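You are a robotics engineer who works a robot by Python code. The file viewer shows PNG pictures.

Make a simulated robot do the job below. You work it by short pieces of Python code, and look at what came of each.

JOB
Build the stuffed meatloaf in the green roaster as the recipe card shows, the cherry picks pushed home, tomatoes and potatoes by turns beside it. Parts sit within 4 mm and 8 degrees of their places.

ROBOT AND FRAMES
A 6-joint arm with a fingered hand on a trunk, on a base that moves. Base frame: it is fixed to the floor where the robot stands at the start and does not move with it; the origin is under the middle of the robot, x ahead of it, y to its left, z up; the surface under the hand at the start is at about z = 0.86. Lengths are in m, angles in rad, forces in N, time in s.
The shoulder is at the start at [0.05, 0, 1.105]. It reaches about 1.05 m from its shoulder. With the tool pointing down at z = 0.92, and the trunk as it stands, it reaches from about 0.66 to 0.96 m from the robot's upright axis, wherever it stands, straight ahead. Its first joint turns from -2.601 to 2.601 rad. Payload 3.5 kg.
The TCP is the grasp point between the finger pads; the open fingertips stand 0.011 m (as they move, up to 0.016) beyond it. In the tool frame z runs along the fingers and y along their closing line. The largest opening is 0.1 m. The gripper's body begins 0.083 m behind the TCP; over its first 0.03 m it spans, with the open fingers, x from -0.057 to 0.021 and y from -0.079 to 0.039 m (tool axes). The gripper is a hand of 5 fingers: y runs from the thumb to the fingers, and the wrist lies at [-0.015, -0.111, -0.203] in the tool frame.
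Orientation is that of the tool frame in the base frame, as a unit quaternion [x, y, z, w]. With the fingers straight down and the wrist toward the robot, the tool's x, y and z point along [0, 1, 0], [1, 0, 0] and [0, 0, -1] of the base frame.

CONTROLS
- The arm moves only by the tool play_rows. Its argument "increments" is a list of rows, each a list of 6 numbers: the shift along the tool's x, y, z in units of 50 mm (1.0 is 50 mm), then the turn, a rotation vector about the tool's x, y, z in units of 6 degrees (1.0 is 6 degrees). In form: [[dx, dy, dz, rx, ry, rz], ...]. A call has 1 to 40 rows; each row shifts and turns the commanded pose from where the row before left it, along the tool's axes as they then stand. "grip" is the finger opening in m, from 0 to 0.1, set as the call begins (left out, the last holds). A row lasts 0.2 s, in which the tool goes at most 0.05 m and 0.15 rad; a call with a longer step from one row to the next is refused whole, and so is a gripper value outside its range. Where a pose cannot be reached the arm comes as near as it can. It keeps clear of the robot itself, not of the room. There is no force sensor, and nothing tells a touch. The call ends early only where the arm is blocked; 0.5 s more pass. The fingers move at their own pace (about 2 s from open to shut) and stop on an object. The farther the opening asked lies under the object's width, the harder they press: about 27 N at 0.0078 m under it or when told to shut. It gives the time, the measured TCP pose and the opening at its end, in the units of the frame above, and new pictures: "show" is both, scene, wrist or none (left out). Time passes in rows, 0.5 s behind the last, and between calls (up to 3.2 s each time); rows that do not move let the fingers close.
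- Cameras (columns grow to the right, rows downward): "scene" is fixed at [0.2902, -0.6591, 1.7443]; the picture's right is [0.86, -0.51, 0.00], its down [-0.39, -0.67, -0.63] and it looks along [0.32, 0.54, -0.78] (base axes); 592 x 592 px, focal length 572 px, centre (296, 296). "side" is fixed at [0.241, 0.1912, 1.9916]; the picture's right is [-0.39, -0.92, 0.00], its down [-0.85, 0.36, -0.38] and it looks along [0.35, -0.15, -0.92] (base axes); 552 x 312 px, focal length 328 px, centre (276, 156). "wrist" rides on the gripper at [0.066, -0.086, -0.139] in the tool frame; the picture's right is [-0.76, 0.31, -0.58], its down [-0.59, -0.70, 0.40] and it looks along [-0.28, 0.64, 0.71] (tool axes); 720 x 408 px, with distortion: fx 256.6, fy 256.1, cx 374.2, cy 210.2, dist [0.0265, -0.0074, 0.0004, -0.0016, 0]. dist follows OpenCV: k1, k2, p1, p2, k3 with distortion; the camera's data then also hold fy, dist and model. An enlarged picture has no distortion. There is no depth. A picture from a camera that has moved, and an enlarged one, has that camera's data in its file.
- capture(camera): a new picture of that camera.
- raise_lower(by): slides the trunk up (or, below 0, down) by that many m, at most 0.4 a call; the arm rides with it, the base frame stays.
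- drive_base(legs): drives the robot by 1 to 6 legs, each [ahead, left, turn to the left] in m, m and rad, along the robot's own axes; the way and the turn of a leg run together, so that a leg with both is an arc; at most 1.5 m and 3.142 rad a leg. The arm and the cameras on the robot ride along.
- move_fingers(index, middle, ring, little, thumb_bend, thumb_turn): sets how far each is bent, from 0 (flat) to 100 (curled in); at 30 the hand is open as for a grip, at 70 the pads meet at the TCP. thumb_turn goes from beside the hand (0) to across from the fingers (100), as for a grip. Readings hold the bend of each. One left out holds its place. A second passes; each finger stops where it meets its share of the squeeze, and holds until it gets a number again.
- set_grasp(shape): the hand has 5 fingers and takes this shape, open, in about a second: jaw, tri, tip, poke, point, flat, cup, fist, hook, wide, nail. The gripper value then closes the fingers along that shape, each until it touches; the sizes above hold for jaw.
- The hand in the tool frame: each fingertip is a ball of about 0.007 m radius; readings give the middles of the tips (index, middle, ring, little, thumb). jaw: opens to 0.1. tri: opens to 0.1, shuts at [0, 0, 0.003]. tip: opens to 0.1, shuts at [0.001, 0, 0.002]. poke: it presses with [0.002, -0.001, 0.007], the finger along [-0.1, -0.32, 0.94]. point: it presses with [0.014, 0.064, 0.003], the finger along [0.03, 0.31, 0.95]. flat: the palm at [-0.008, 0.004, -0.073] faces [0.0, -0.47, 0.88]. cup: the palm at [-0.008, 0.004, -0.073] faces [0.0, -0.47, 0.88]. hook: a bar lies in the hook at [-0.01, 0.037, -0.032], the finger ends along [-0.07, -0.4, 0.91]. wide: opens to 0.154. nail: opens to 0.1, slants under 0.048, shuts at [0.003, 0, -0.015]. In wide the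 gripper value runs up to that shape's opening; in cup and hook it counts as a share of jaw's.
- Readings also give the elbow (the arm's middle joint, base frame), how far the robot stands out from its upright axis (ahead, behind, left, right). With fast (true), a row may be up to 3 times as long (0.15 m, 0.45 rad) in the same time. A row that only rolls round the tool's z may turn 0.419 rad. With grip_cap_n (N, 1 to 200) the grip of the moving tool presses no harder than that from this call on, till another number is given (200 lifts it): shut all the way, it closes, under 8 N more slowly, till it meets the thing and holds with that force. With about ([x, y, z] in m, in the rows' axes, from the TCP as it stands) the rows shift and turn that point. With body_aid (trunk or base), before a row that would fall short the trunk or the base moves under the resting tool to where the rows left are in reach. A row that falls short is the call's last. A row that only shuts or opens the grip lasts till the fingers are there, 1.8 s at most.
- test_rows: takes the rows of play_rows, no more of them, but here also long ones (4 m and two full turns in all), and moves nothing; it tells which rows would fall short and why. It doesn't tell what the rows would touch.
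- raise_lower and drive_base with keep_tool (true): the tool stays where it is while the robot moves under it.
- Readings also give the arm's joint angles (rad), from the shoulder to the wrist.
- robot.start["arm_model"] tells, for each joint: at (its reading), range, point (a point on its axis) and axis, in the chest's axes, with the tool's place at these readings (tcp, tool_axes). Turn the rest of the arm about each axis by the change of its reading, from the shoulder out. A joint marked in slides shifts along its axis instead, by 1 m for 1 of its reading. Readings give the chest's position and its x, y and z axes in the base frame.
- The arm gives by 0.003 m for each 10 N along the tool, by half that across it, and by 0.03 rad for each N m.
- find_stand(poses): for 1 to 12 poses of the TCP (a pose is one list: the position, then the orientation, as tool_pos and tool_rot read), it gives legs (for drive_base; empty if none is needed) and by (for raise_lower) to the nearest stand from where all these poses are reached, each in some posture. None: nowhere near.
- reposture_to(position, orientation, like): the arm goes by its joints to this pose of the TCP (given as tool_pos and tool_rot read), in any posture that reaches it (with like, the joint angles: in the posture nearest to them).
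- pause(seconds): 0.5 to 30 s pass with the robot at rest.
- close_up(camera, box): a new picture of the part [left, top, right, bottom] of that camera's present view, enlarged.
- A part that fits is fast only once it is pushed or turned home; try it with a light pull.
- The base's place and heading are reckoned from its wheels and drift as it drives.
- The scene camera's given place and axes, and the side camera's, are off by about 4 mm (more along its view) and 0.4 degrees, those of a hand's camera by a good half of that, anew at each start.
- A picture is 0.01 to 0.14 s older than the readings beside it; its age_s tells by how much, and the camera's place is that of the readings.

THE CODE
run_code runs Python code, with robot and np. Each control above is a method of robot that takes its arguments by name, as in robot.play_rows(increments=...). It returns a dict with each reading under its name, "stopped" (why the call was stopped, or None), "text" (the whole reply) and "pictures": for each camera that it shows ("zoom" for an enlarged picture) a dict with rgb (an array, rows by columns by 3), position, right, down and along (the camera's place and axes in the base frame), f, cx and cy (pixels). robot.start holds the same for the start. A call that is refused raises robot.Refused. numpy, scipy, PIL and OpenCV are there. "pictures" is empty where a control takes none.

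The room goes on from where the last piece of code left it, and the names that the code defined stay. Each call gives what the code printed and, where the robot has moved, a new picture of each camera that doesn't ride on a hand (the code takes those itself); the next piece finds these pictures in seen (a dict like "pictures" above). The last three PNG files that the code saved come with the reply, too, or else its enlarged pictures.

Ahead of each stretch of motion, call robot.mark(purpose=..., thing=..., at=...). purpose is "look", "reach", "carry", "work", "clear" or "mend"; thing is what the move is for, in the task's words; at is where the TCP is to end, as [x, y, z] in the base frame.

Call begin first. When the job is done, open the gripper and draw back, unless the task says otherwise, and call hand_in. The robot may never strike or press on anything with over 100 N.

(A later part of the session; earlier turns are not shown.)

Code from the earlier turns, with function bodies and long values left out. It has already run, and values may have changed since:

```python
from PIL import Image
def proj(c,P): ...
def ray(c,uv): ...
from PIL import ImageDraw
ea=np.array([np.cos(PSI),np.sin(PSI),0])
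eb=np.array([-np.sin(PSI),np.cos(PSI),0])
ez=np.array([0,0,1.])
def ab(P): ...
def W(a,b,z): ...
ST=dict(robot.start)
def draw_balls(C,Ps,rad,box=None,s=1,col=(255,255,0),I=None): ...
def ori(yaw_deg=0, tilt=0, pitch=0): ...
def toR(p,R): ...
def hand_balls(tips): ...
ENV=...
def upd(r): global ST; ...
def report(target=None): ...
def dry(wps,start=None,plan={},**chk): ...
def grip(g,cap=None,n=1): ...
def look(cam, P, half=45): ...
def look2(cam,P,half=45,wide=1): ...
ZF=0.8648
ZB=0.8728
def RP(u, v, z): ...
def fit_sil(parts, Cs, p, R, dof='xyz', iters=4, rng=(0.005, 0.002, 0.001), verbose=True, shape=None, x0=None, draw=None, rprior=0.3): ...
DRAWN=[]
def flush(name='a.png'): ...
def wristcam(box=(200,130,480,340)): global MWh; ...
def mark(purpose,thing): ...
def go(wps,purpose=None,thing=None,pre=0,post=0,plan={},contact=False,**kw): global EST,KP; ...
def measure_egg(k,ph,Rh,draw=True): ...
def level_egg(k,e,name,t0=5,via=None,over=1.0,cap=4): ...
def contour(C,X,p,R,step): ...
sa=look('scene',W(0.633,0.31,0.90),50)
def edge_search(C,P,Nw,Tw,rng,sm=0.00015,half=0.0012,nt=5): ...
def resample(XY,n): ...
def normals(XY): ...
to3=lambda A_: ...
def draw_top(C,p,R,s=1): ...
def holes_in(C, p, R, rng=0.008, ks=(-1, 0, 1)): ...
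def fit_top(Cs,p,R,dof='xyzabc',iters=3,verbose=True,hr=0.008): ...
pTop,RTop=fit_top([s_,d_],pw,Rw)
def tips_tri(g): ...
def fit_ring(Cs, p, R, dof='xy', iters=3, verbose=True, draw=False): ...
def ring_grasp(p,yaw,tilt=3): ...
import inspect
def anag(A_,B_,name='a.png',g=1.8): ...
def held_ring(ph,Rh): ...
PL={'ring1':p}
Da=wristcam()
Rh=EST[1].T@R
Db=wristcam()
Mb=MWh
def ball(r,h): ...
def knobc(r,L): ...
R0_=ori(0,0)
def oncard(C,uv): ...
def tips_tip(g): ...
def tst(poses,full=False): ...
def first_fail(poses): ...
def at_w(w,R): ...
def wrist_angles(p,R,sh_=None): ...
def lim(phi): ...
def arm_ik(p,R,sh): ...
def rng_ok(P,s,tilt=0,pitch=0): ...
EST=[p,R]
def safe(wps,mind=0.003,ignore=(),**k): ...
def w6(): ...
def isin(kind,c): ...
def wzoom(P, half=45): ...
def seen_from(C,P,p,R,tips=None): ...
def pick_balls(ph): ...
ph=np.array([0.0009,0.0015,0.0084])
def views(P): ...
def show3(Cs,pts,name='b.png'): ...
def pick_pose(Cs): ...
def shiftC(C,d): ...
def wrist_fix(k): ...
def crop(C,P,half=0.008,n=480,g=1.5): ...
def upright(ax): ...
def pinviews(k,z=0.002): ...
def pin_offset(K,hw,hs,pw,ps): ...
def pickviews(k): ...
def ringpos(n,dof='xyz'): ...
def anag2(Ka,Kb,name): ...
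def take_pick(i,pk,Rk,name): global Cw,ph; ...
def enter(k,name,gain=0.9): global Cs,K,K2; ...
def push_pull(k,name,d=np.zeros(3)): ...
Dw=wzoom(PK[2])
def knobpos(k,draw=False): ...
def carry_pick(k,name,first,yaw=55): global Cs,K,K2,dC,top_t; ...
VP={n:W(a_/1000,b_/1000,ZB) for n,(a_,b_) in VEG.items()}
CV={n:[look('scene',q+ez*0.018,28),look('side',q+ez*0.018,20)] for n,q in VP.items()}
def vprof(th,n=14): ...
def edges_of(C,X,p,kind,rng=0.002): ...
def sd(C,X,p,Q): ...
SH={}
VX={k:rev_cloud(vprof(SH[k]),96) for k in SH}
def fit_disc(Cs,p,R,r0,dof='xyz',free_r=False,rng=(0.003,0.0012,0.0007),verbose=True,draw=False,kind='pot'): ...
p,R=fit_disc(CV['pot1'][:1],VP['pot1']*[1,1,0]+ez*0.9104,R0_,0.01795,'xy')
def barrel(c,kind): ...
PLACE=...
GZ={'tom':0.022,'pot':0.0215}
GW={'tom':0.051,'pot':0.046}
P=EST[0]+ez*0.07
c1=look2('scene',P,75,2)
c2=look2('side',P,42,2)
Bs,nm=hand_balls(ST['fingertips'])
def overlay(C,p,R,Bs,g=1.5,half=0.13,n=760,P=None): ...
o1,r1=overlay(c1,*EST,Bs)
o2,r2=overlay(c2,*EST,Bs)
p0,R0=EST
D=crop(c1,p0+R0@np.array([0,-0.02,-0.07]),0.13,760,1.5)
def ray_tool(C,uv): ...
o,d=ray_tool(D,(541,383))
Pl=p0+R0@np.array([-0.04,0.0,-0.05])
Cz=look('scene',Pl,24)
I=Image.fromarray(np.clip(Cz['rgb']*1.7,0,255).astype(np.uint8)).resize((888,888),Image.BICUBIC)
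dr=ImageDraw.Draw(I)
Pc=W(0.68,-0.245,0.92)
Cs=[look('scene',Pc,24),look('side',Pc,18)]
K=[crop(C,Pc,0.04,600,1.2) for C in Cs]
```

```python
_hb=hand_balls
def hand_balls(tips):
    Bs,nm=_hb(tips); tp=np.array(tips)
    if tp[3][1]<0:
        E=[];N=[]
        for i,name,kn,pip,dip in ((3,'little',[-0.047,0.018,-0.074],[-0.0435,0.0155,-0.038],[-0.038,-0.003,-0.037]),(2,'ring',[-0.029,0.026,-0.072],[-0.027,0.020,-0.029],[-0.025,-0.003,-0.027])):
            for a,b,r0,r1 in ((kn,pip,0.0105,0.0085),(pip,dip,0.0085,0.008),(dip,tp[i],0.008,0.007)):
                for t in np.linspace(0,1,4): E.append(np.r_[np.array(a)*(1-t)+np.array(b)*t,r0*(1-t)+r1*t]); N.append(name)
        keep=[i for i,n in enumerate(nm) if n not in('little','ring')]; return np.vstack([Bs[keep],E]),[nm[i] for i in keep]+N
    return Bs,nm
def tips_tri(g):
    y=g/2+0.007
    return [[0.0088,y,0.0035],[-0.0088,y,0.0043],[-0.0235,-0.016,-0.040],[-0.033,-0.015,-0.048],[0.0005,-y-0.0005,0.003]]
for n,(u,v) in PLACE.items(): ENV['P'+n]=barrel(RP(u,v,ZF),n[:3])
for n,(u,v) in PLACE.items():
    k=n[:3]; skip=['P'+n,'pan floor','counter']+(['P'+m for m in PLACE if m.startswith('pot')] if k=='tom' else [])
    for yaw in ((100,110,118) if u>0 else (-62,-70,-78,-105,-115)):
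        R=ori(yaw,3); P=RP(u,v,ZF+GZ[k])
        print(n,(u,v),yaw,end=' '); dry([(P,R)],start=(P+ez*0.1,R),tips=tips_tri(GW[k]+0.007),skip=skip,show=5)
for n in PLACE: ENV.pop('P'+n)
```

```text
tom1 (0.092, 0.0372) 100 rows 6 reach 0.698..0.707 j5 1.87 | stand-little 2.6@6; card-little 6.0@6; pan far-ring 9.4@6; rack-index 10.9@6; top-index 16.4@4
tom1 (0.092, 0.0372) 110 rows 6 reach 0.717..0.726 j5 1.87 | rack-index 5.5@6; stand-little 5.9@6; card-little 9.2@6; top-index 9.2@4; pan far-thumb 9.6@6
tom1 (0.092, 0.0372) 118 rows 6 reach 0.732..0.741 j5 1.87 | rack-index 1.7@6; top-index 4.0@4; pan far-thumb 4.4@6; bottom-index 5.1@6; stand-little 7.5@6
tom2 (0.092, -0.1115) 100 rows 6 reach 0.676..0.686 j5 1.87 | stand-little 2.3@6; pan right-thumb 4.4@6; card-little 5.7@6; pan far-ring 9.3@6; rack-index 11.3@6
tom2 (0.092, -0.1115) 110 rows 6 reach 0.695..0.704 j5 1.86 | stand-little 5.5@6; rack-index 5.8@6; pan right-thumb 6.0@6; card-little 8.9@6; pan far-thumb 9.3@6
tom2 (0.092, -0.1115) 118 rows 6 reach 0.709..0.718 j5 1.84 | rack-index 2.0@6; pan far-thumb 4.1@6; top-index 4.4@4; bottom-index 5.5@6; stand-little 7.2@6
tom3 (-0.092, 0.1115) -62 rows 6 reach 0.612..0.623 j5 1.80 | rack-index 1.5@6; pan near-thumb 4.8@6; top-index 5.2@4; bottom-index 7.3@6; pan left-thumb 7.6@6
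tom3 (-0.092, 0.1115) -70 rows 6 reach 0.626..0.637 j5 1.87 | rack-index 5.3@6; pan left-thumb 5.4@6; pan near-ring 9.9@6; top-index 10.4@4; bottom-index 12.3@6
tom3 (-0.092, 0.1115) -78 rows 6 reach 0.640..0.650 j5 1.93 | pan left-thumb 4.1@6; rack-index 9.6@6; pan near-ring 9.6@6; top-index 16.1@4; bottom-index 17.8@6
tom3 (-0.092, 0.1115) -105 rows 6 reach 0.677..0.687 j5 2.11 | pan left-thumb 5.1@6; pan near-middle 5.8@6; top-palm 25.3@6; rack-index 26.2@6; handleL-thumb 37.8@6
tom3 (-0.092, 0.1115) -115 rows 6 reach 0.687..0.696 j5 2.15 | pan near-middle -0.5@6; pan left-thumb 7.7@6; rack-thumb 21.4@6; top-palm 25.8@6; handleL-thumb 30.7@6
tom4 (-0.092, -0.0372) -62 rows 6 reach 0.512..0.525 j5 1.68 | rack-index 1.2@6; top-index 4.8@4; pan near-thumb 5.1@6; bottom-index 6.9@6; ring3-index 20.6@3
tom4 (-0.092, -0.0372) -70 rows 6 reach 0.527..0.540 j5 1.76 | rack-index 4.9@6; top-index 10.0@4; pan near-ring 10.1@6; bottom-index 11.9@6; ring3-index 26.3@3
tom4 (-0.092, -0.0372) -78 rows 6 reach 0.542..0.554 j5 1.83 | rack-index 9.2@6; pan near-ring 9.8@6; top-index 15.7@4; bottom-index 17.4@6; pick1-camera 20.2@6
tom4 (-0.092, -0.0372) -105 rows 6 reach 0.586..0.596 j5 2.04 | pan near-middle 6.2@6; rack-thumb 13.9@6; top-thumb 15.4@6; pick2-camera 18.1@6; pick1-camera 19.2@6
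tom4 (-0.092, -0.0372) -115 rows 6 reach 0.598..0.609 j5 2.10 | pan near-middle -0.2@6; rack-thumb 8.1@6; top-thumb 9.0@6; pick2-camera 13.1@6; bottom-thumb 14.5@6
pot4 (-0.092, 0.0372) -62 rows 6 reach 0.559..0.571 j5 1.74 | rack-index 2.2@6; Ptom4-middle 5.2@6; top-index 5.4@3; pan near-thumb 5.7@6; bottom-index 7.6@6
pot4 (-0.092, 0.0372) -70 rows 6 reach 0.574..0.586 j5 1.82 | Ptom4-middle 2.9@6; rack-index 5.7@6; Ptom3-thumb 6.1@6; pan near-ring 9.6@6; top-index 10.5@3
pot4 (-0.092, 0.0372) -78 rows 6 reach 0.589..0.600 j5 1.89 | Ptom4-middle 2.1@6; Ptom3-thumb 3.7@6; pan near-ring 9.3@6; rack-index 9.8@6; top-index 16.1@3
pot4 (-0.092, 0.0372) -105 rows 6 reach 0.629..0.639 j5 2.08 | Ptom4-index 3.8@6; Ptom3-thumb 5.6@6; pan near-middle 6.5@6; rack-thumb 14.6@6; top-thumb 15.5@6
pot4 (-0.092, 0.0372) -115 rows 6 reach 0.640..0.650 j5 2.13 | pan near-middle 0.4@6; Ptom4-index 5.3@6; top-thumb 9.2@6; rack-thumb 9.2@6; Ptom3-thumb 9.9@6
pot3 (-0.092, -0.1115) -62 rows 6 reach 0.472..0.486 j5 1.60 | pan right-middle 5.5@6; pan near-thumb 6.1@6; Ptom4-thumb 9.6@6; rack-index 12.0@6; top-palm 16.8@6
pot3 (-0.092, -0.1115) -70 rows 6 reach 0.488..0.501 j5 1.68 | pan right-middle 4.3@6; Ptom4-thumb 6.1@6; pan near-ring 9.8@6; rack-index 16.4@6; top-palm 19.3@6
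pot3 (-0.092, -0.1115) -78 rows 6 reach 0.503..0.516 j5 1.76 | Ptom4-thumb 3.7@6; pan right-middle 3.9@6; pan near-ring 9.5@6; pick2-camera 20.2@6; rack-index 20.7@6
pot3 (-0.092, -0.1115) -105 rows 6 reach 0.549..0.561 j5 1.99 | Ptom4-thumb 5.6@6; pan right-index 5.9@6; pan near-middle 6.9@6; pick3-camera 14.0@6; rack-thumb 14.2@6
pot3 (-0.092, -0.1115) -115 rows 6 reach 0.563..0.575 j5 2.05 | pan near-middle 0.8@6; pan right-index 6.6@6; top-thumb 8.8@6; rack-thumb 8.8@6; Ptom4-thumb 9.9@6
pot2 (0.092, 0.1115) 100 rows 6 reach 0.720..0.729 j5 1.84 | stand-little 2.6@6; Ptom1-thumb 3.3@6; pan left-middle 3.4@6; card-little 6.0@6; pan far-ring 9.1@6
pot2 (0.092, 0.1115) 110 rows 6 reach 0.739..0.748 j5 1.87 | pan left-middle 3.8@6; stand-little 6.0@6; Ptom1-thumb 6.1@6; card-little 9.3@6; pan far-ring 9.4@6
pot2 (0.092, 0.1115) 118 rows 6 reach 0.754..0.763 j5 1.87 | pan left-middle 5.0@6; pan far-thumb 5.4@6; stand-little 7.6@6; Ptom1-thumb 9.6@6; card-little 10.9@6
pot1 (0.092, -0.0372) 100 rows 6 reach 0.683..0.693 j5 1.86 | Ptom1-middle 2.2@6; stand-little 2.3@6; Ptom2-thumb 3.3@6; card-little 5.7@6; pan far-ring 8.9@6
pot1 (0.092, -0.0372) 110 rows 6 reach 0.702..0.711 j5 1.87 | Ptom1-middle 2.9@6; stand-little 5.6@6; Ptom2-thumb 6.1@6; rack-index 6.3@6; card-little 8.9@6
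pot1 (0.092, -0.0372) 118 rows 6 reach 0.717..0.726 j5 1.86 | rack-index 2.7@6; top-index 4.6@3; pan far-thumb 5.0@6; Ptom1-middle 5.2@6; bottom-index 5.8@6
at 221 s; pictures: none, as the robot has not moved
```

```python
order=['tom1','tom2','tom3','tom4','pot4','pot3','pot2','pot1']
for i,n in enumerate(order):
    k=n[:3]
    for yaw in {'tom1':(60,75,90),'tom2':(60,75,90),'tom3':(-50,-60,-70),'tom4':(-35,-45,-55),'pot4':(-30,-45,-55),'pot3':(-30,-50,-70),'pot2':(60,80,100),'pot1':(60,80,100)}[n]:
        R=ori(yaw,3); P=VP[n]+ez*GZ[k]
        print(n,yaw,end=' '); dry([(P,R)],start=(P+ez*0.1,R),tips=tips_tri(GW[k]+0.012),skip=order[:i+1]+['counter','boardR'],show=4)
```

```text
tom1 60 rows 6 reach 0.626..0.635 j5 1.86 | tom2-ring 16.0@6; pot2-thumb 17.6@6; railR-index 19.1@6; railL-index 57.9@6
tom1 75 rows 6 reach 0.655..0.663 j5 1.88 | pot2-thumb 10.2@6; tom2-little 15.6@6; railR-middle 18.1@6; railL-middle 58.4@6
tom1 90 rows 6 reach 0.683..0.691 j5 1.87 | pot2-thumb 6.7@6; tom2-little 18.0@6; railR-middle 20.3@6; railL-middle 57.1@6
tom2 60 rows 6 reach 0.693..0.702 j5 1.85 | railR-index 14.2@6; tom3-ring 16.0@6; pot2-thumb 34.2@6; pot3-little 50.5@6
tom2 75 rows 6 reach 0.722..0.730 j5 1.88 | railR-index 12.7@6; tom3-little 15.6@6; pot2-thumb 39.4@6; card2-wrist 48.1@6
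tom2 90 rows 6 reach 0.751..0.758 j5 1.87 | railR-index 13.5@6; tom3-little 18.0@6; card2-wrist 27.3@6; pot2-thumb 48.0@6
tom3 -50 rows 6 reach 0.707..0.715 j5 1.17 | card-camera 8.4@4; tom4-index 13.8@6; pot3-middle 16.5@6; railR-thumb 19.6@6
tom3 -60 rows 6 reach 0.722..0.730 j5 1.27 | card-camera 10.1@3; pot3-middle 11.1@6; railR-thumb 16.2@6; tom4-index 20.7@6
tom3 -70 rows 6 reach 0.739..0.746 j5 1.38 | pot3-middle 7.3@6; railR-thumb 13.8@6; card-camera 15.5@1; tom4-index 27.8@6
tom4 -35 rows 6 reach 0.761..0.769 j5 1.04 | back wall-index -2.8@0; card-camera 12.5@1; pot4-little 23.5@6; railR-thumb 26.3@6
tom4 -45 rows 6 reach 0.772..0.779 j5 1.13 | back wall-index 1.1@0; card-camera 9.3@0; pot4-middle 19.5@6; railR-thumb 21.5@6
tom4 -55 rows 6 reach 0.786..0.793 j5 1.22 | back wall-index 6.1@0; pot4-middle 13.7@6; card-wrist 14.1@6; railR-thumb 17.7@6
pot4 -30 rows 6 reach 0.769..0.777 j5 0.97 | back wall-index -3.7@0; pot3-thumb 11.5@6; stand2-little 13.6@6; card2-palm 31.2@0
pot4 -45 rows 6 reach 0.781..0.789 j5 1.08 | back wall-index 1.4@0; stand2-middle 16.4@5; pot3-thumb 20.8@6; card2-palm 33.4@0
pot4 -55 rows 6 reach 0.794..0.801 j5 1.17 | back wall-index 6.4@0; stand2-middle 11.7@5; pot3-little 26.9@6; card2-palm 32.9@0
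pot3 -30 rows 6 reach 0.699..0.707 j5 0.97 | card2-palm 9.3@1; stand2-little 13.5@6; back wall-index 68.2@0; pot2-thumb 78.5@6
pot3 -50 rows 6 reach 0.716..0.724 j5 1.12 | card2-palm 12.4@2; stand2-middle 13.8@5; back wall-index 75.7@0; card-camera 88.2@4
pot3 -70 rows 6 reach 0.745..0.753 j5 1.32 | stand2-middle 7.3@5; card2-palm 20.0@3; back wall-camera 59.4@0; pot2-little 84.2@6
pot2 60 rows 6 reach 0.659..0.667 j5 1.88 | stand2-little 48.2@5; card2-little 50.6@5; hog-wrist 63.3@6; railR-index 93.2@6
pot2 80 rows 6 reach 0.697..0.705 j5 1.88 | stand2-little 51.0@6; card2-palm 53.3@6; hog-thumb 60.3@6; railR-middle 91.6@6
pot2 100 rows 6 reach 0.731..0.738 j5 1.88 | card2-palm 44.8@6; stand2-thumb 49.3@6; hog-thumb 59.1@6; railR-middle 91.8@6
pot1 60 rows 6 reach 0.507..0.518 j5 1.84 | holder-thumb 24.1@6; pan right-index 42.5@6; pan floor-index 77.0@6; railR-little 90.9@6
pot1 80 rows 6 reach 0.545..0.556 j5 1.88 | holder-thumb 36.0@6; pan right-index 40.7@6; pan floor-index 75.6@6; railL-little 91.3@6
pot1 100 rows 6 reach 0.582..0.592 j5 1.85 | pan right-middle 38.2@6; holder-index 42.7@6; pan floor-middle 75.5@6; railL-little 95.1@6
at 221 s; pictures: none, as the robot has not moved
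```

```python
p0,R0=EST
go([(p0+ez*0.03,R0)],'clear','cherry pick 3',plan=dict(v0=0.002,acc=0.004,v1=0.008,vmax=0.018),grip=0.026,grip_cap_n=12)
def veg_grasp(P,kind,yaw):
    R=ori(yaw,3); return P*[1,1,0]+ez*(ZB+GZ[kind])+R[:,1]*0.0003-R[:,0]*0.0003,R
pg,Rg=veg_grasp(VP['tom1'],'tom',75)
robot.mark(purpose='reach',thing='tomato 1',at=[float(v) for v in toR(pg,Rg)[0].round(4)])
upd(robot.set_grasp(shape='tri'))
wps=[(W(0.585,-0.27,1.015),ori(62,2),0.1),(pg+ez*0.085,Rg,0.04),(pg,Rg)]
pl=dict(v0=0.008,dec=0.005,v1=0.002)
safe(wps,0.004,plan=pl,tips=tips_tri(0.063),show=6)
go(wps,'reach','tomato 1',plan=pl,grip=0.063); report(tuple(EST)); print(np.round(np.array(ST['fingertips'])*1000,1).tolist())
def veg_fit(kind,Cs,P,dof='xy',R=None,draw=False,verbose=True):
    # P: middle of the vegetable's foot
    R=R0_ if R is None else R
    if kind=='tom': return fit_sil([(VX['tom'],'tom')],Cs,P,R,dof,rng=(0.004,0.002,0.001),draw=draw,verbose=verbose)
    p,R=fit_disc(Cs,P-R[:,2]*0.0376,R,0.01795,dof,rng=(0.004,0.0015,0.0007),draw=draw,verbose=verbose); return p+R[:,2]*0.0376,R
Dw=wristcam((240,170,480,340)); Ma=MWh
p,_=veg_fit('tom',[Dw],VP['tom1'],draw=True); print((ab(p)*1000).round(1),'off the wanted grasp, tool axes',(EST[1].T@(veg_grasp(p,'tom',75)[0]-EST[0])*1000).round(1))
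for k in (1,0,-1): PL['pick%d'%(2-k)]=knobpos(k)
for n in ('ring1','ring2','ring3'): PL[n]=W(*ringpos(n)/1000); print(n,(ab(PL[n])*1000).round(1))
flush('a.png')
```

```text
t 222.8 tcp [ 540.5  -94.2 1027.1] grip 0.0274 err mm [-1.4 -1.1  1.1] deg [-0.04  0.14  0.21] stopped None chest z 1.2051
rows 14 reach 0.507..0.664 j5 1.89 | tom1-ring 3.5@14; pot2-thumb 10.3@14; boardR-thumb 10.5@14; tom2-little 15.5@14; railR-middle 17.8@14; pick3-index 23.2@2
Traceback (most recent call last):
  File "code132", line 10, in <module>
    safe(wps,0.004,plan=pl,tips=tips_tri(0.063),show=6)
    ~~~~^^^^^^^^^^^^^^^^^^^^^^^^^^^^^^^^^^^^^^^^^^^^^^^
  File "code98", line 3, in safe
    assert m>mind and d0>0.484 and d1<0.807 and j<1.995,(m,d0,d1,j)
           ^^^^^^^^^^^^^^^^^^^^^^^^^^^^^^^^^^^^^^^^^^^^
AssertionError: (np.float64(0.003505506905468768), np.float64(0.506648768283877), np.float64(0.6637292287008871), np.float64(1.8884323862609322))
at 224 s; pictures: scene, side
```

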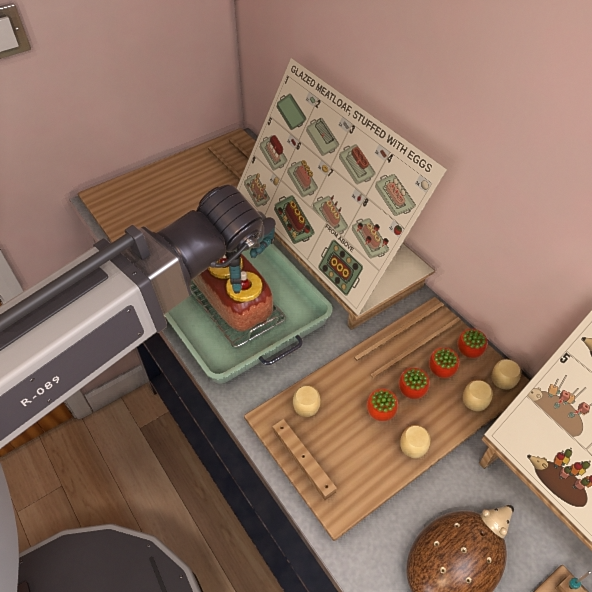

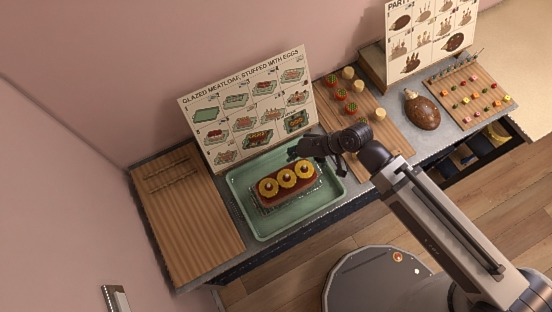

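```python
print(np.round(np.array(ST['fingertips'])*1000,1).tolist())
safe(wps,0.004,plan=pl,tips=tips_tri(0.063),show=6,ignore=('tom1',))
go(wps,'reach','tomato 1',plan=pl,grip=0.063); report(tuple(EST)); print(np.round(np.array(ST['fingertips'])*1000,1).tolist())
def veg_fit(kind,Cs,P,dof='xy',R=None,draw=False,verbose=True):
    # P: middle of the vegetable's foot
    R=R0_ if R is None else R
    if kind=='tom': return fit_sil([(VX['tom'],'tom')],Cs,P,R,dof,rng=(0.004,0.002,0.001),draw=draw,verbose=verbose)
    p,R=fit_disc(Cs,P-R[:,2]*0.0376,R,0.01795,dof,rng=(0.004,0.0015,0.0007),draw=draw,verbose=verbose); return p+R[:,2]*0.0376,R
Dw=wristcam((240,170,480,340)); Ma=MWh
p,_=veg_fit('tom',[Dw],VP['tom1'],draw=True); print((ab(p)*1000).round(1),'off the wanted grasp, tool axes',(EST[1].T@(veg_grasp(p,'tom',75)[0]-EST[0])*1000).round(1))
for k in (1,0,-1): PL['pick%d'%(2-k)]=knobpos(k)
for n in ('ring1','ring2','ring3'): PL[n]=W(*ringpos(n)/1000); print(n,(ab(PL[n])*1000).round(1))
flush('a.png')
```

```text
[[8.5, 55.2, -0.6], [-8.4, 51.0, 3.9], [-23.7, -16.7, -41.0], [-32.7, -15.4, -48.3], [0.3, -57.6, 2.9]]
rows 14 reach 0.507..0.664 j5 1.89 | tom1-ring 3.5@14; pot2-thumb 10.3@14; boardR-thumb 10.5@14; tom2-little 15.5@14; railR-middle 17.8@14; pick3-index 23.2@2
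t 227.6 tcp [ 615.7 -395.   895.4] grip 0.0667 err mm [-0.8  0.1  0.6] deg [-0.08  0.02 -0.27] stopped None chest z 1.2035
t 227.6 tcp [ 615.7 -395.   895.4] grip 0.0667 err mm [-0.5  0.1  0.4] deg [-0.07  0.02 -0.25] stopped None chest z 1.2035
[[8.9, 39.6, 4.1], [-8.8, 38.1, 4.0], [-23.7, -16.7, -41.0], [-33.3, -16.1, -49.1], [-0.3, -40.3, 2.2]]
n [56] med 0.12  [ 615.9 -396.4  872.8] off the wanted grasp, tool axes [-0.4 -1.   0.2]
n [40, 26] med 0.04  knob 1 [539.7  39.8 983.8] [539.6  39.7 983.8]
n [39, 22] med 0.03  knob 0 [540.1 -26.  983.7] [539.9 -26.2 983.8]
n [39, 24] med 0.05  knob -1 [540.5 -91.9 983.8] [540.2 -92.3 983.8]
ring1 [540.3  39.6 965.7]
ring2 [539.5 -26.1 965.6]
ring3 [539.5 -92.6 965.5]
at 228 s; pictures: scene, side, a.png
```

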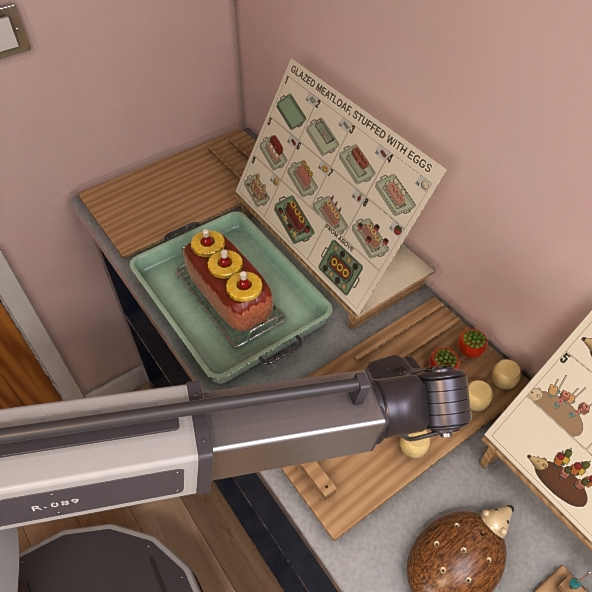

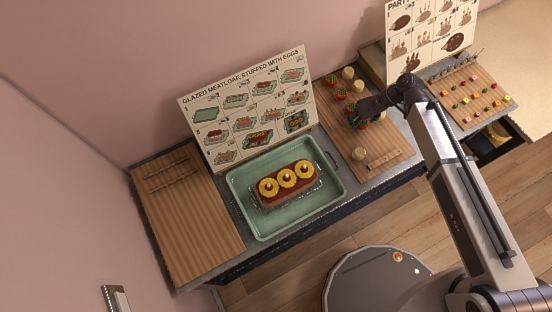

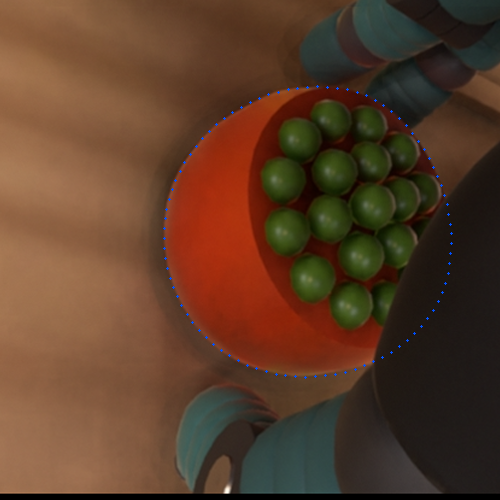

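```python
def veg_take(n,name,p,lift=0.022):
    global ph,Rh,Ma,Mb,Da,Db
    k=n[:3]; grip(GW[k]-0.010,12)
    Da=wristcam((240,170,480,340)); Ma=MWh
    p,_=veg_fit(k,[Da],p); ph=EST[1].T@(p-EST[0]); Rh=EST[1].T@R0_; print('foot in tool',(ph*1000).round(1))
    ENV.pop(n); p0,R0=EST
    go([(p0+ez*lift,R0)],'carry',name,plan=dict(vmax=0.012,v0=0.002,v1=0.008,acc=0.003)); print(np.round(np.array(ST['fingertips'])*1000,1).tolist())
    Db=wristcam((240,170,480,340)); Mb=MWh; anag(Ma,Mb,'a.png')
    p,_=veg_fit(k,[Db],EST[0]+EST[1]@ph,R=EST[1]@Rh); ph=EST[1].T@(p-EST[0]); print('foot in tool',(ph*1000).round(1))
veg_take('tom1','tomato 1',p)
```

```text
t 228.9 tcp [ 615.7 -395.   895.4] grip 0.0457 err mm [-0.5  0.1  0.4] deg [-0.07  0.02 -0.25] stopped None chest z 1.2035
  tips [[8.5, 30.2, 3.8], [-8.8, 29.6, 2.9], [-22.6, -18.0, -47.4], [-30.4, -15.7, -55.5], [2.3, -29.5, 3.8]] [52.0, 53.0, 97.0, 100.0, 51.0, 100.0]
n [46] med 0.15  foot in tool [ 1.5 -1.1 22.2]
t 230.1 tcp [ 616.3 -394.7  917.6] grip 0.0448 err mm [0.1 0.4 0.6] deg [-0.07  0.02 -0.25] stopped None chest z 1.2035
[[8.7, 29.4, 4.1], [-9.9, 28.2, 4.2], [-22.8, -19.2, -54.5], [-32.1, -16.8, -63.0], [1.8, -29.2, 1.5]]
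n [59] med 0.15  foot in tool [ 1.7 -1.4 22.2]
at 230 s; pictures: scene, side, a.png
```

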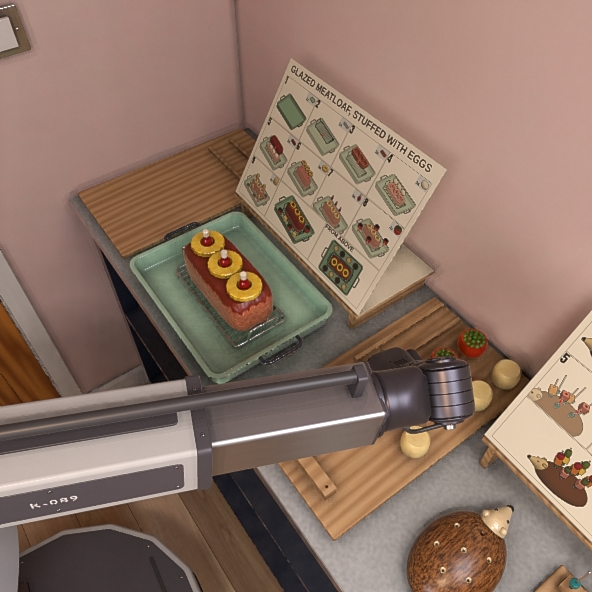

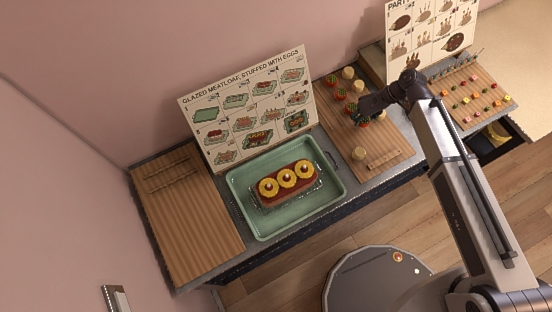

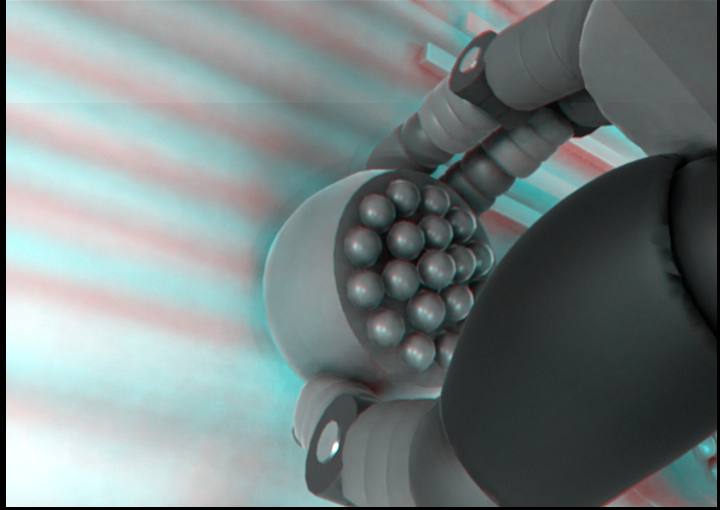

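```python
def veg_balls(k):
    r=GW[k]/2; th=np.linspace(0,2*np.pi,12,endpoint=False); out=[]
    for rr,z,rb in ((r-0.012,0.005,0.005),(r-0.008,0.019,0.008),(r-0.009,0.031,0.006)):
        out.append(np.c_[ph+np.c_[rr*np.cos(th),rr*np.sin(th),0*th-z]@Rh.T,np.full(12,rb)])
    return np.vstack(out)
def veg_target(n,yaw,dz=0):
    u,v=PLACE[n]; R=ori(yaw,3); return RP(u,v,ZF+dz)-R@ph,R
def veg_measure(n,draw=True):
    k=n[:3]; pp=EST[0]+EST[1]@ph; RR=EST[1]@Rh
    Cs=[look('scene',pp+ez*0.02,30),look('side',pp+ez*0.02,20)]
    p,R=veg_fit(k,Cs,pp,'xyz',RR,draw=draw); print('stereo',(ab(p)*1000).round(1),'reckoned',(ab(pp)*1000).round(1),'place',(ab(RP(*PLACE[n],ZF))*1000).round(1)); return p,pp,Cs
pt,Rp=veg_target('tom1',110,0.016); p0,R0=EST
wps=[(W(0.616,-0.37,0.965),ori(80,3),0.04),(W(0.622,-0.2,0.975),ori(100,3),0.1),(pt+ez*0.062-eb*0.006-ea*0.002,Rp,0.04),(pt,Rp)]
pl=dict(v0=0.008,vmax=0.04,dec=0.006,v1=0.002)
safe(wps,0.004,plan=pl,extra=veg_balls('tom'),show=7)
go(wps,'carry','tomato 1',plan=pl); report(tuple(EST))
Db=wristcam((240,170,480,340)); anag(Mb,MWh,'a.png')
p,pp,Cs=veg_measure('tom1'); flush('b.png')
```

```text
rows 16 reach 0.655..0.725 j5 1.84 | pan far-held 7.1@16; top-index 9.9@14; bottom-index 14.6@16; rack-held 15.0@16; stand-little 15.3@16; pan floor-held 16.0@16; card-little 16.7@16
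t 233.9 tcp [632.9  13.6 903.4] grip 0.0448 err mm [ 1.4 -0.1  0.4] deg [-0.11  0.16  0.15] stopped None chest z 1.2031
t 233.9 tcp [632.9  13.6 903.4] grip 0.0448 err mm [ 0.9 -0.1  0.2] deg [-0.11  0.17  0.17] stopped None chest z 1.2031
n [4, 27] med 0.19  stereo [638.8  12.5 882.8] reckoned [632.   12.2 880.9] place [631.5  12.2 864.8]
at 234 s; pictures: scene, side, a.png, b.png
```

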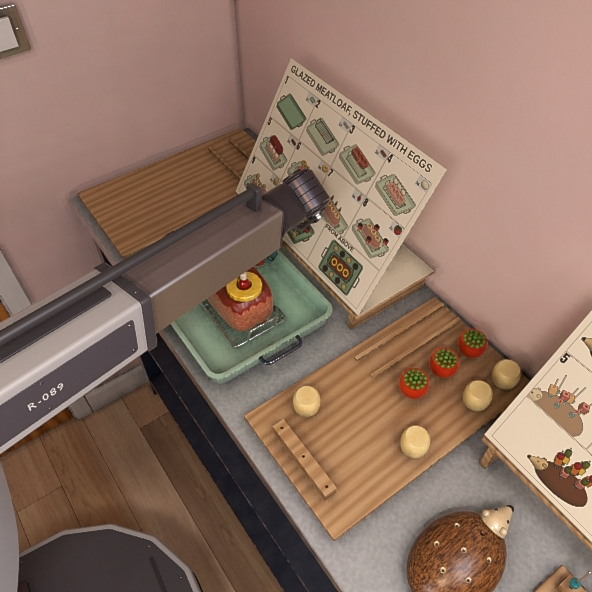

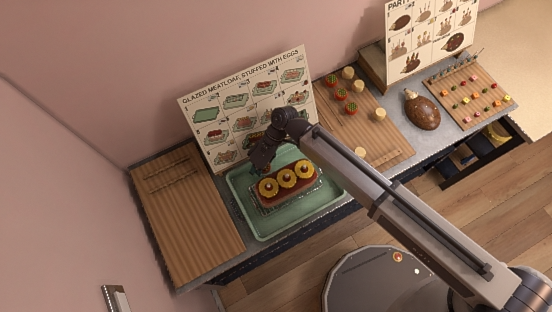

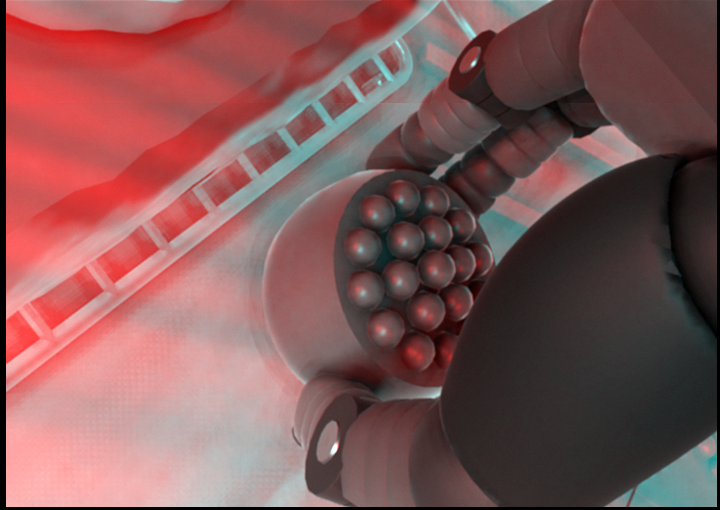

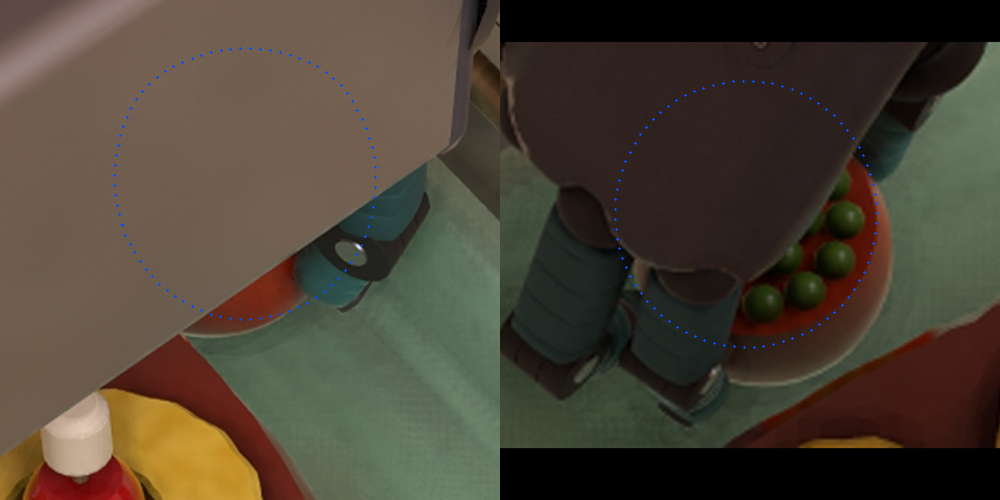

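```python
_isin3=isin
def isin(kind,c):
    r,g,b=c[...,0]+1,c[...,1]+1,c[...,2]+1
    if kind=='tomP': return (r>1.08*g)&(r>1.25*b)&(r>48)
    return _isin3(kind,c)
def veg_fit(kind,Cs,P,dof='xy',R=None,draw=False,verbose=True,pan=False):
    R=R0_ if R is None else R
    if kind=='tom': return fit_sil([(VX['tom'],'tomP' if pan else 'tom')],Cs,P,R,dof,rng=(0.003,0.0015,0.001) if pan else (0.004,0.002,0.001),draw=draw,verbose=verbose)
    p,R=fit_disc(Cs,P-R[:,2]*0.0376,R,0.01795,dof,rng=(0.004,0.0015,0.0007),draw=draw,verbose=verbose); return p+R[:,2]*0.0376,R
Dall=wristcam((0,0,480,408)); Image.fromarray(np.clip(Dall['rgb']*1.4,0,255).astype(np.uint8)).save('a.png')
for n in ('ring1','ring2','ring3'):
    u,v=proj(Dall,PL[n])[0]; print(n,round(u),round(v),end=' ')
    if 0<u<Dall['rgb'].shape[1] and 0<v<Dall['rgb'].shape[0]:
        p,_=fit_ring([Dall],PL[n],RTop,'xyz'); print((ab(p-PL[n])*1000).round(2))
p,R=veg_fit('tom',Cs,pp,'xy',EST[1]@Rh,draw=True,pan=True); print('fixed cameras',(ab(p)*1000).round(1))
p,R=veg_fit('tom',[Dall],pp,'xy',EST[1]@Rh,draw=True,pan=True); print('wrist',(ab(p)*1000).round(1))
DRAWN[:]=[np.hstack(DRAWN)]; flush('b.png')
```

```text
ring1 1108 219 n [74] med 0.21 [ 1.42  0.32 -0.29]
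ring2 799 254 n [72] med 0.19 [ 1.74 -0.98 -0.11]
ring3 -169 376 n [25, 53] med 0.18  fixed cameras [631.5  13.2 880.9]
n [69] med 0.15  wrist [632.7  11.9 880.9]
at 234 s; pictures: a.png, b.png
```

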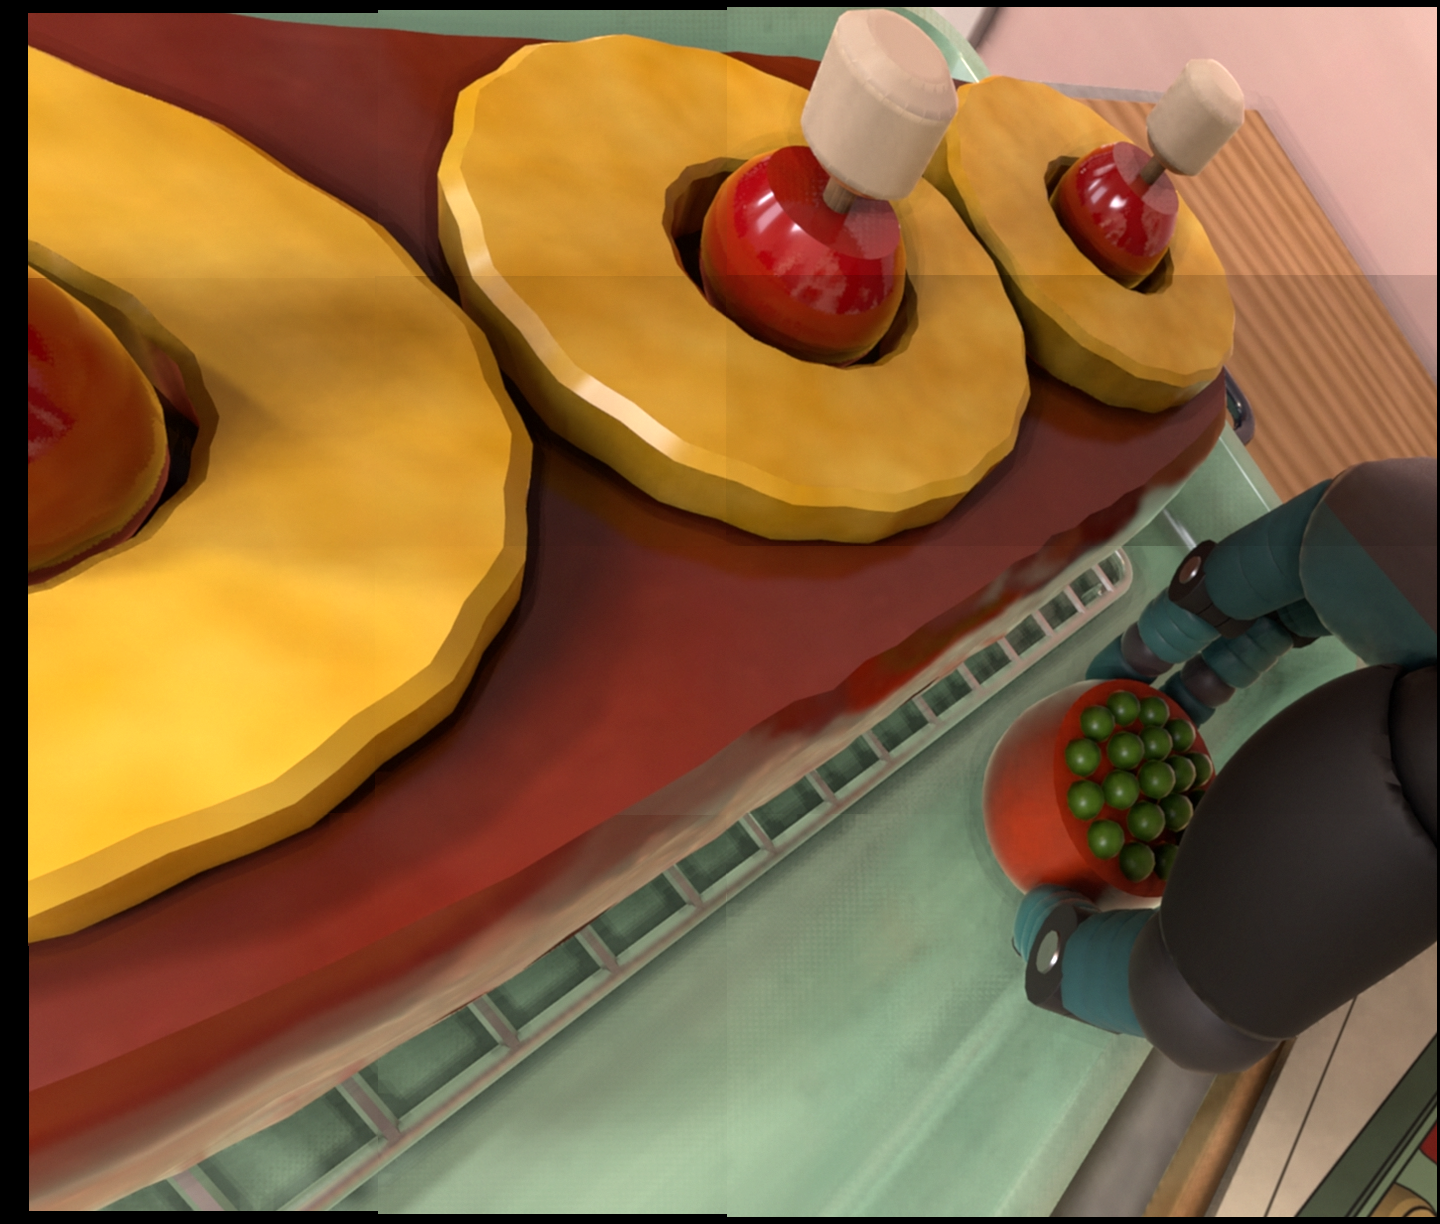

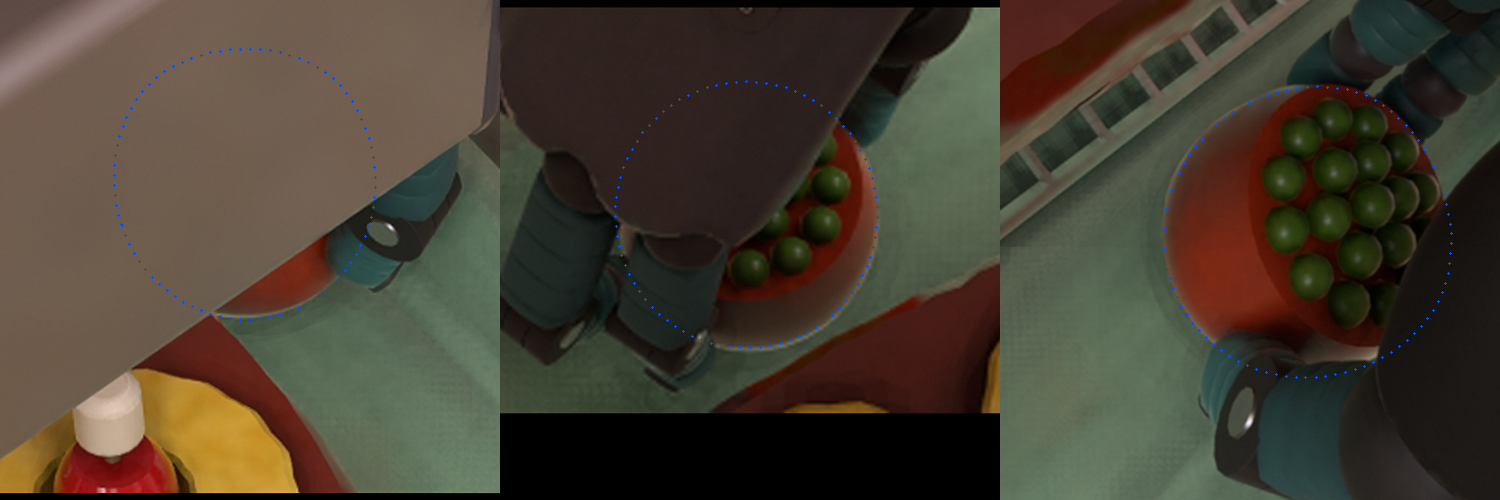

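```python
def veg_set(n,name,pn,yaw):
    k=n[:3]; tg=RP(*PLACE[n],ZF); d=tg-pn; p0,R0=EST; dh=d*[1,1,0]*0.85
    wps=[(p0+dh+ez*d[2]*0.45,R0,0.003),(p0+dh+ez*(d[2]-0.0002),R0)]; pl=dict(vmax=0.007,v0=0.003,v1=0.001,dec=0.002)
    dry(wps,plan=pl,tips=tips_tri(GW[k]+0.007),show=5)
    go(wps,'carry',name,plan=pl,contact=True)
    D1=wristcam((240,170,480,340)); M1=MWh
    mark('clear',name); grip(GW[k]+0.007)
    D2=wristcam((240,170,480,340)); anag(M1,MWh,'a.png')
    p,R=veg_fit(k,[look('scene',tg+ez*0.02,30),look('side',tg+ez*0.02,20)],tg,'xy',draw=True,pan=True); print('fixed cameras',(ab(p)*1000).round(1),'place',(ab(tg)*1000).round(1))
    p2,R=veg_fit(k,[D2],tg,'xy',draw=True,pan=True); print('wrist',(ab(p2)*1000).round(1),'in tool',(EST[1].T@(p2-EST[0])*1000).round(1))
    DRAWN[:]=[np.hstack([np.pad(t,((0,500-t.shape[0]),(0,0),(0,0))) for t in DRAWN])]; flush('b.png'); ENV[n]=barrel(tg,k); return p2
p2=veg_set('tom1','tomato 1',W(0.6310,0.0126,0.8811),110)
```

```text
rows 4 reach 0.723..0.726 j5 1.73 | stand-little 4.9@4; rack-index 6.4@4; card-little 8.2@4; pan far-thumb 8.7@4; top-index 9.8@0
t 234.8 tcp [632.1  13.8 886. ] grip 0.0448 err mm [-0.3  0.5 -0.7] deg [-0.09  0.05  0.17] stopped None chest z 1.2032
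t 236.3 tcp [631.6  13.8 885.8] grip 0.0583 err mm [-0.8  0.5 -0.9] deg [-0.22  0.15  0.16] stopped None chest z 1.2031
  tips [[8.2, 36.6, 3.9], [-8.6, 36.6, 3.6], [-23.0, -18.8, -43.4], [-33.5, -17.0, -50.5], [-0.2, -36.4, 2.0]] [47.0, 47.0, 95.0, 98.0, 46.0, 100.0]
n [13, 53] med 0.16  fixed cameras [630.8  12.2 864.8] place [631.5  12.2 864.8]
n [90] med 0.18  wrist [632.7  11.4 864.8] in tool [ 1.6 -1.9 21.8]
at 236 s; pictures: scene, side, a.png, b.png
```

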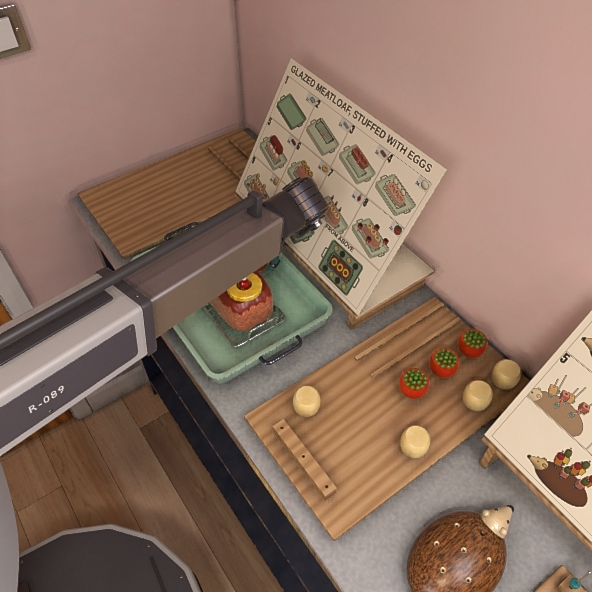

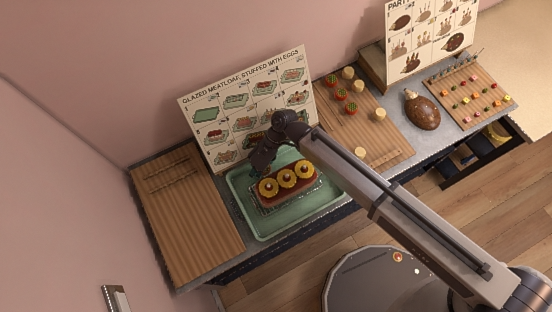

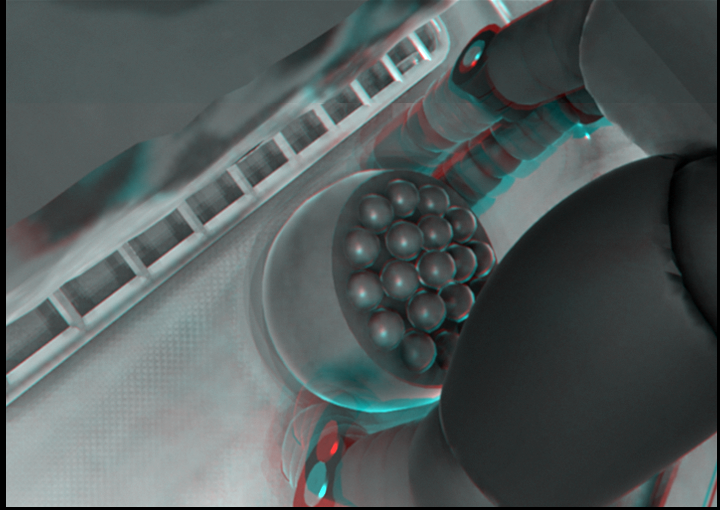

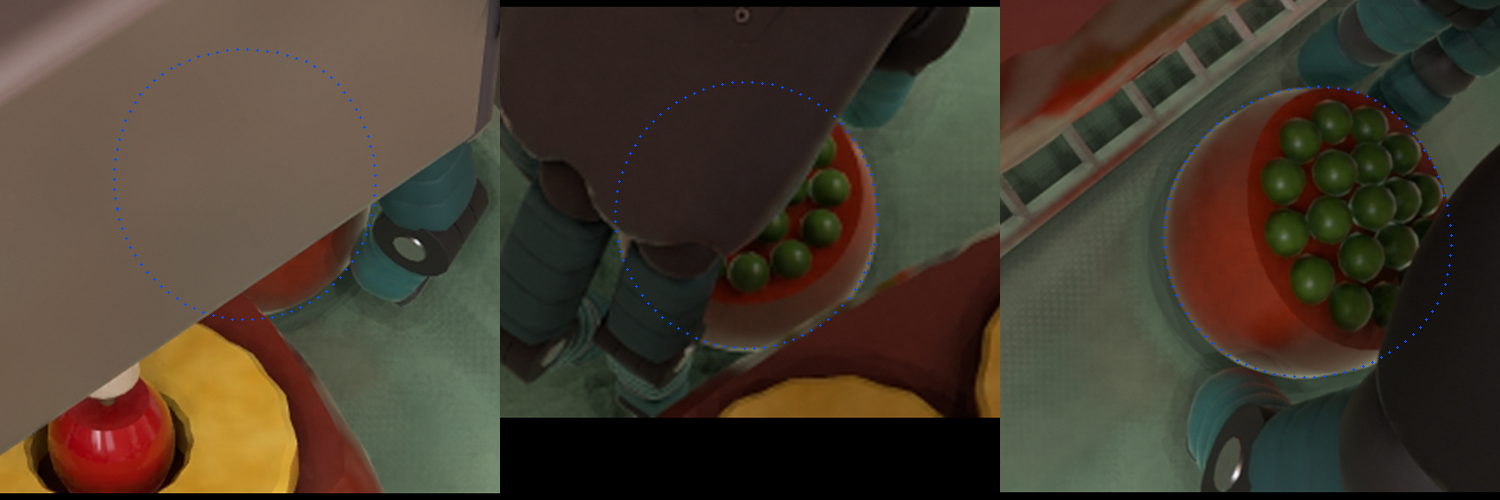

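```python
def veg_clear(n,name,p2,up=0.06):
    p0,R0=EST; t=R0.T@(p2-p0); d=(R0[:,1]*t[1])*[1,1,0]*0.7
    wps=[(p0+d+ez*0.012,R0,0.006),(p0+d+ez*up,R0)]; pl=dict(v0=0.003,acc=0.005,v1=0.012,vmax=0.025)
    safe(wps,0.002,ignore=(n,),plan=pl,show=4); go(wps,'clear',name,plan=pl)
def veg_reach(n,name,yaw,via,mind=0.005):
    global Dw
    k=n[:3]; pg,Rg=veg_grasp(VP[n],k,yaw); wps=via+[(pg+ez*0.075,Rg,0.035),(pg,Rg)]; pl=dict(v0=0.012,dec=0.005,v1=0.002)
    safe(wps,mind,plan=pl,tips=tips_tri(GW[k]+0.012),show=6,ignore=(n,))
    go(wps,'reach',name,plan=pl,grip=GW[k]+0.012); report(tuple(EST))
    Dw=wristcam((240,170,480,340)); p,_=veg_fit(k,[Dw],VP[n],draw=True); off=EST[1].T@(veg_grasp(p,k,yaw)[0]-EST[0])
    print((ab(p)*1000).round(1),'off the wanted grasp, tool axes',(off*1000).round(1)); return p,off
def veg_check(n,draw=True):
    tg=RP(*PLACE[n],ZF); k=n[:3]; Cs=[look('scene',tg+ez*0.02,30),look('side',tg+ez*0.02,20)]
    p,R=veg_fit(k,Cs,tg,'xy',draw=draw,pan=True); print(n,(ab(p)*1000).round(1),'off',(ab(p-tg)*1000).round(1)); PL[n]=p; ENV[n]=barrel(p,k)
def flushp(name):
    h=max(t.shape[0] for t in DRAWN); DRAWN[:]=[np.hstack([np.pad(t,((0,h-t.shape[0]),(0,0),(0,0))) for t in DRAWN])]; flush(name)
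veg_clear('tom1','tomato 1',p2)
p,off=veg_reach('tom2','tomato 2',75,[(W(0.624,-0.03,0.975),ori(108,3),0.04),(W(0.628,-0.27,0.98),ori(88,3),0.1)])
veg_check('tom1'); flushp('b.png')
```

```text
rows 5 reach 0.719..0.726 j5 1.80 | tom1-thumb 1.5@0; stand-little 4.9@0; rack-index 6.6@0; card-little 8.2@0
t 238.0 tcp [632.3  14.  946.6] grip 0.0583 err mm [-0.7  2.  -0.1] deg [-0.22  0.15  0.16] stopped None chest z 1.2031
rows 16 reach 0.660..0.729 j5 1.85 | tom2-ring 3.5@16; boardR-thumb 10.5@16; railR-index 12.6@16; top-index 12.7@2; tom3-little 15.5@16; counter-thumb 23.3@16
t 241.6 tcp [ 687.2 -395.3  893.8] grip 0.0642 err mm [-1.2 -0.3 -1. ] deg [0.18 0.21 0.08] stopped None chest z 1.2037
t 241.6 tcp [ 687.2 -395.3  893.8] grip 0.0642 err mm [-0.7 -0.2 -0.6] deg [0.16 0.19 0.09] stopped None chest z 1.2037
n [83] med 0.14  [ 689.4 -396.1  872.8] off the wanted grasp, tool axes [-2.  -0.3 -0.3]
n [93, 86] med 0.16  tom1 [630.4  12.5 864.8] off [-1.1  0.2  0. ]
at 242 s; pictures: scene, side, b.png
```

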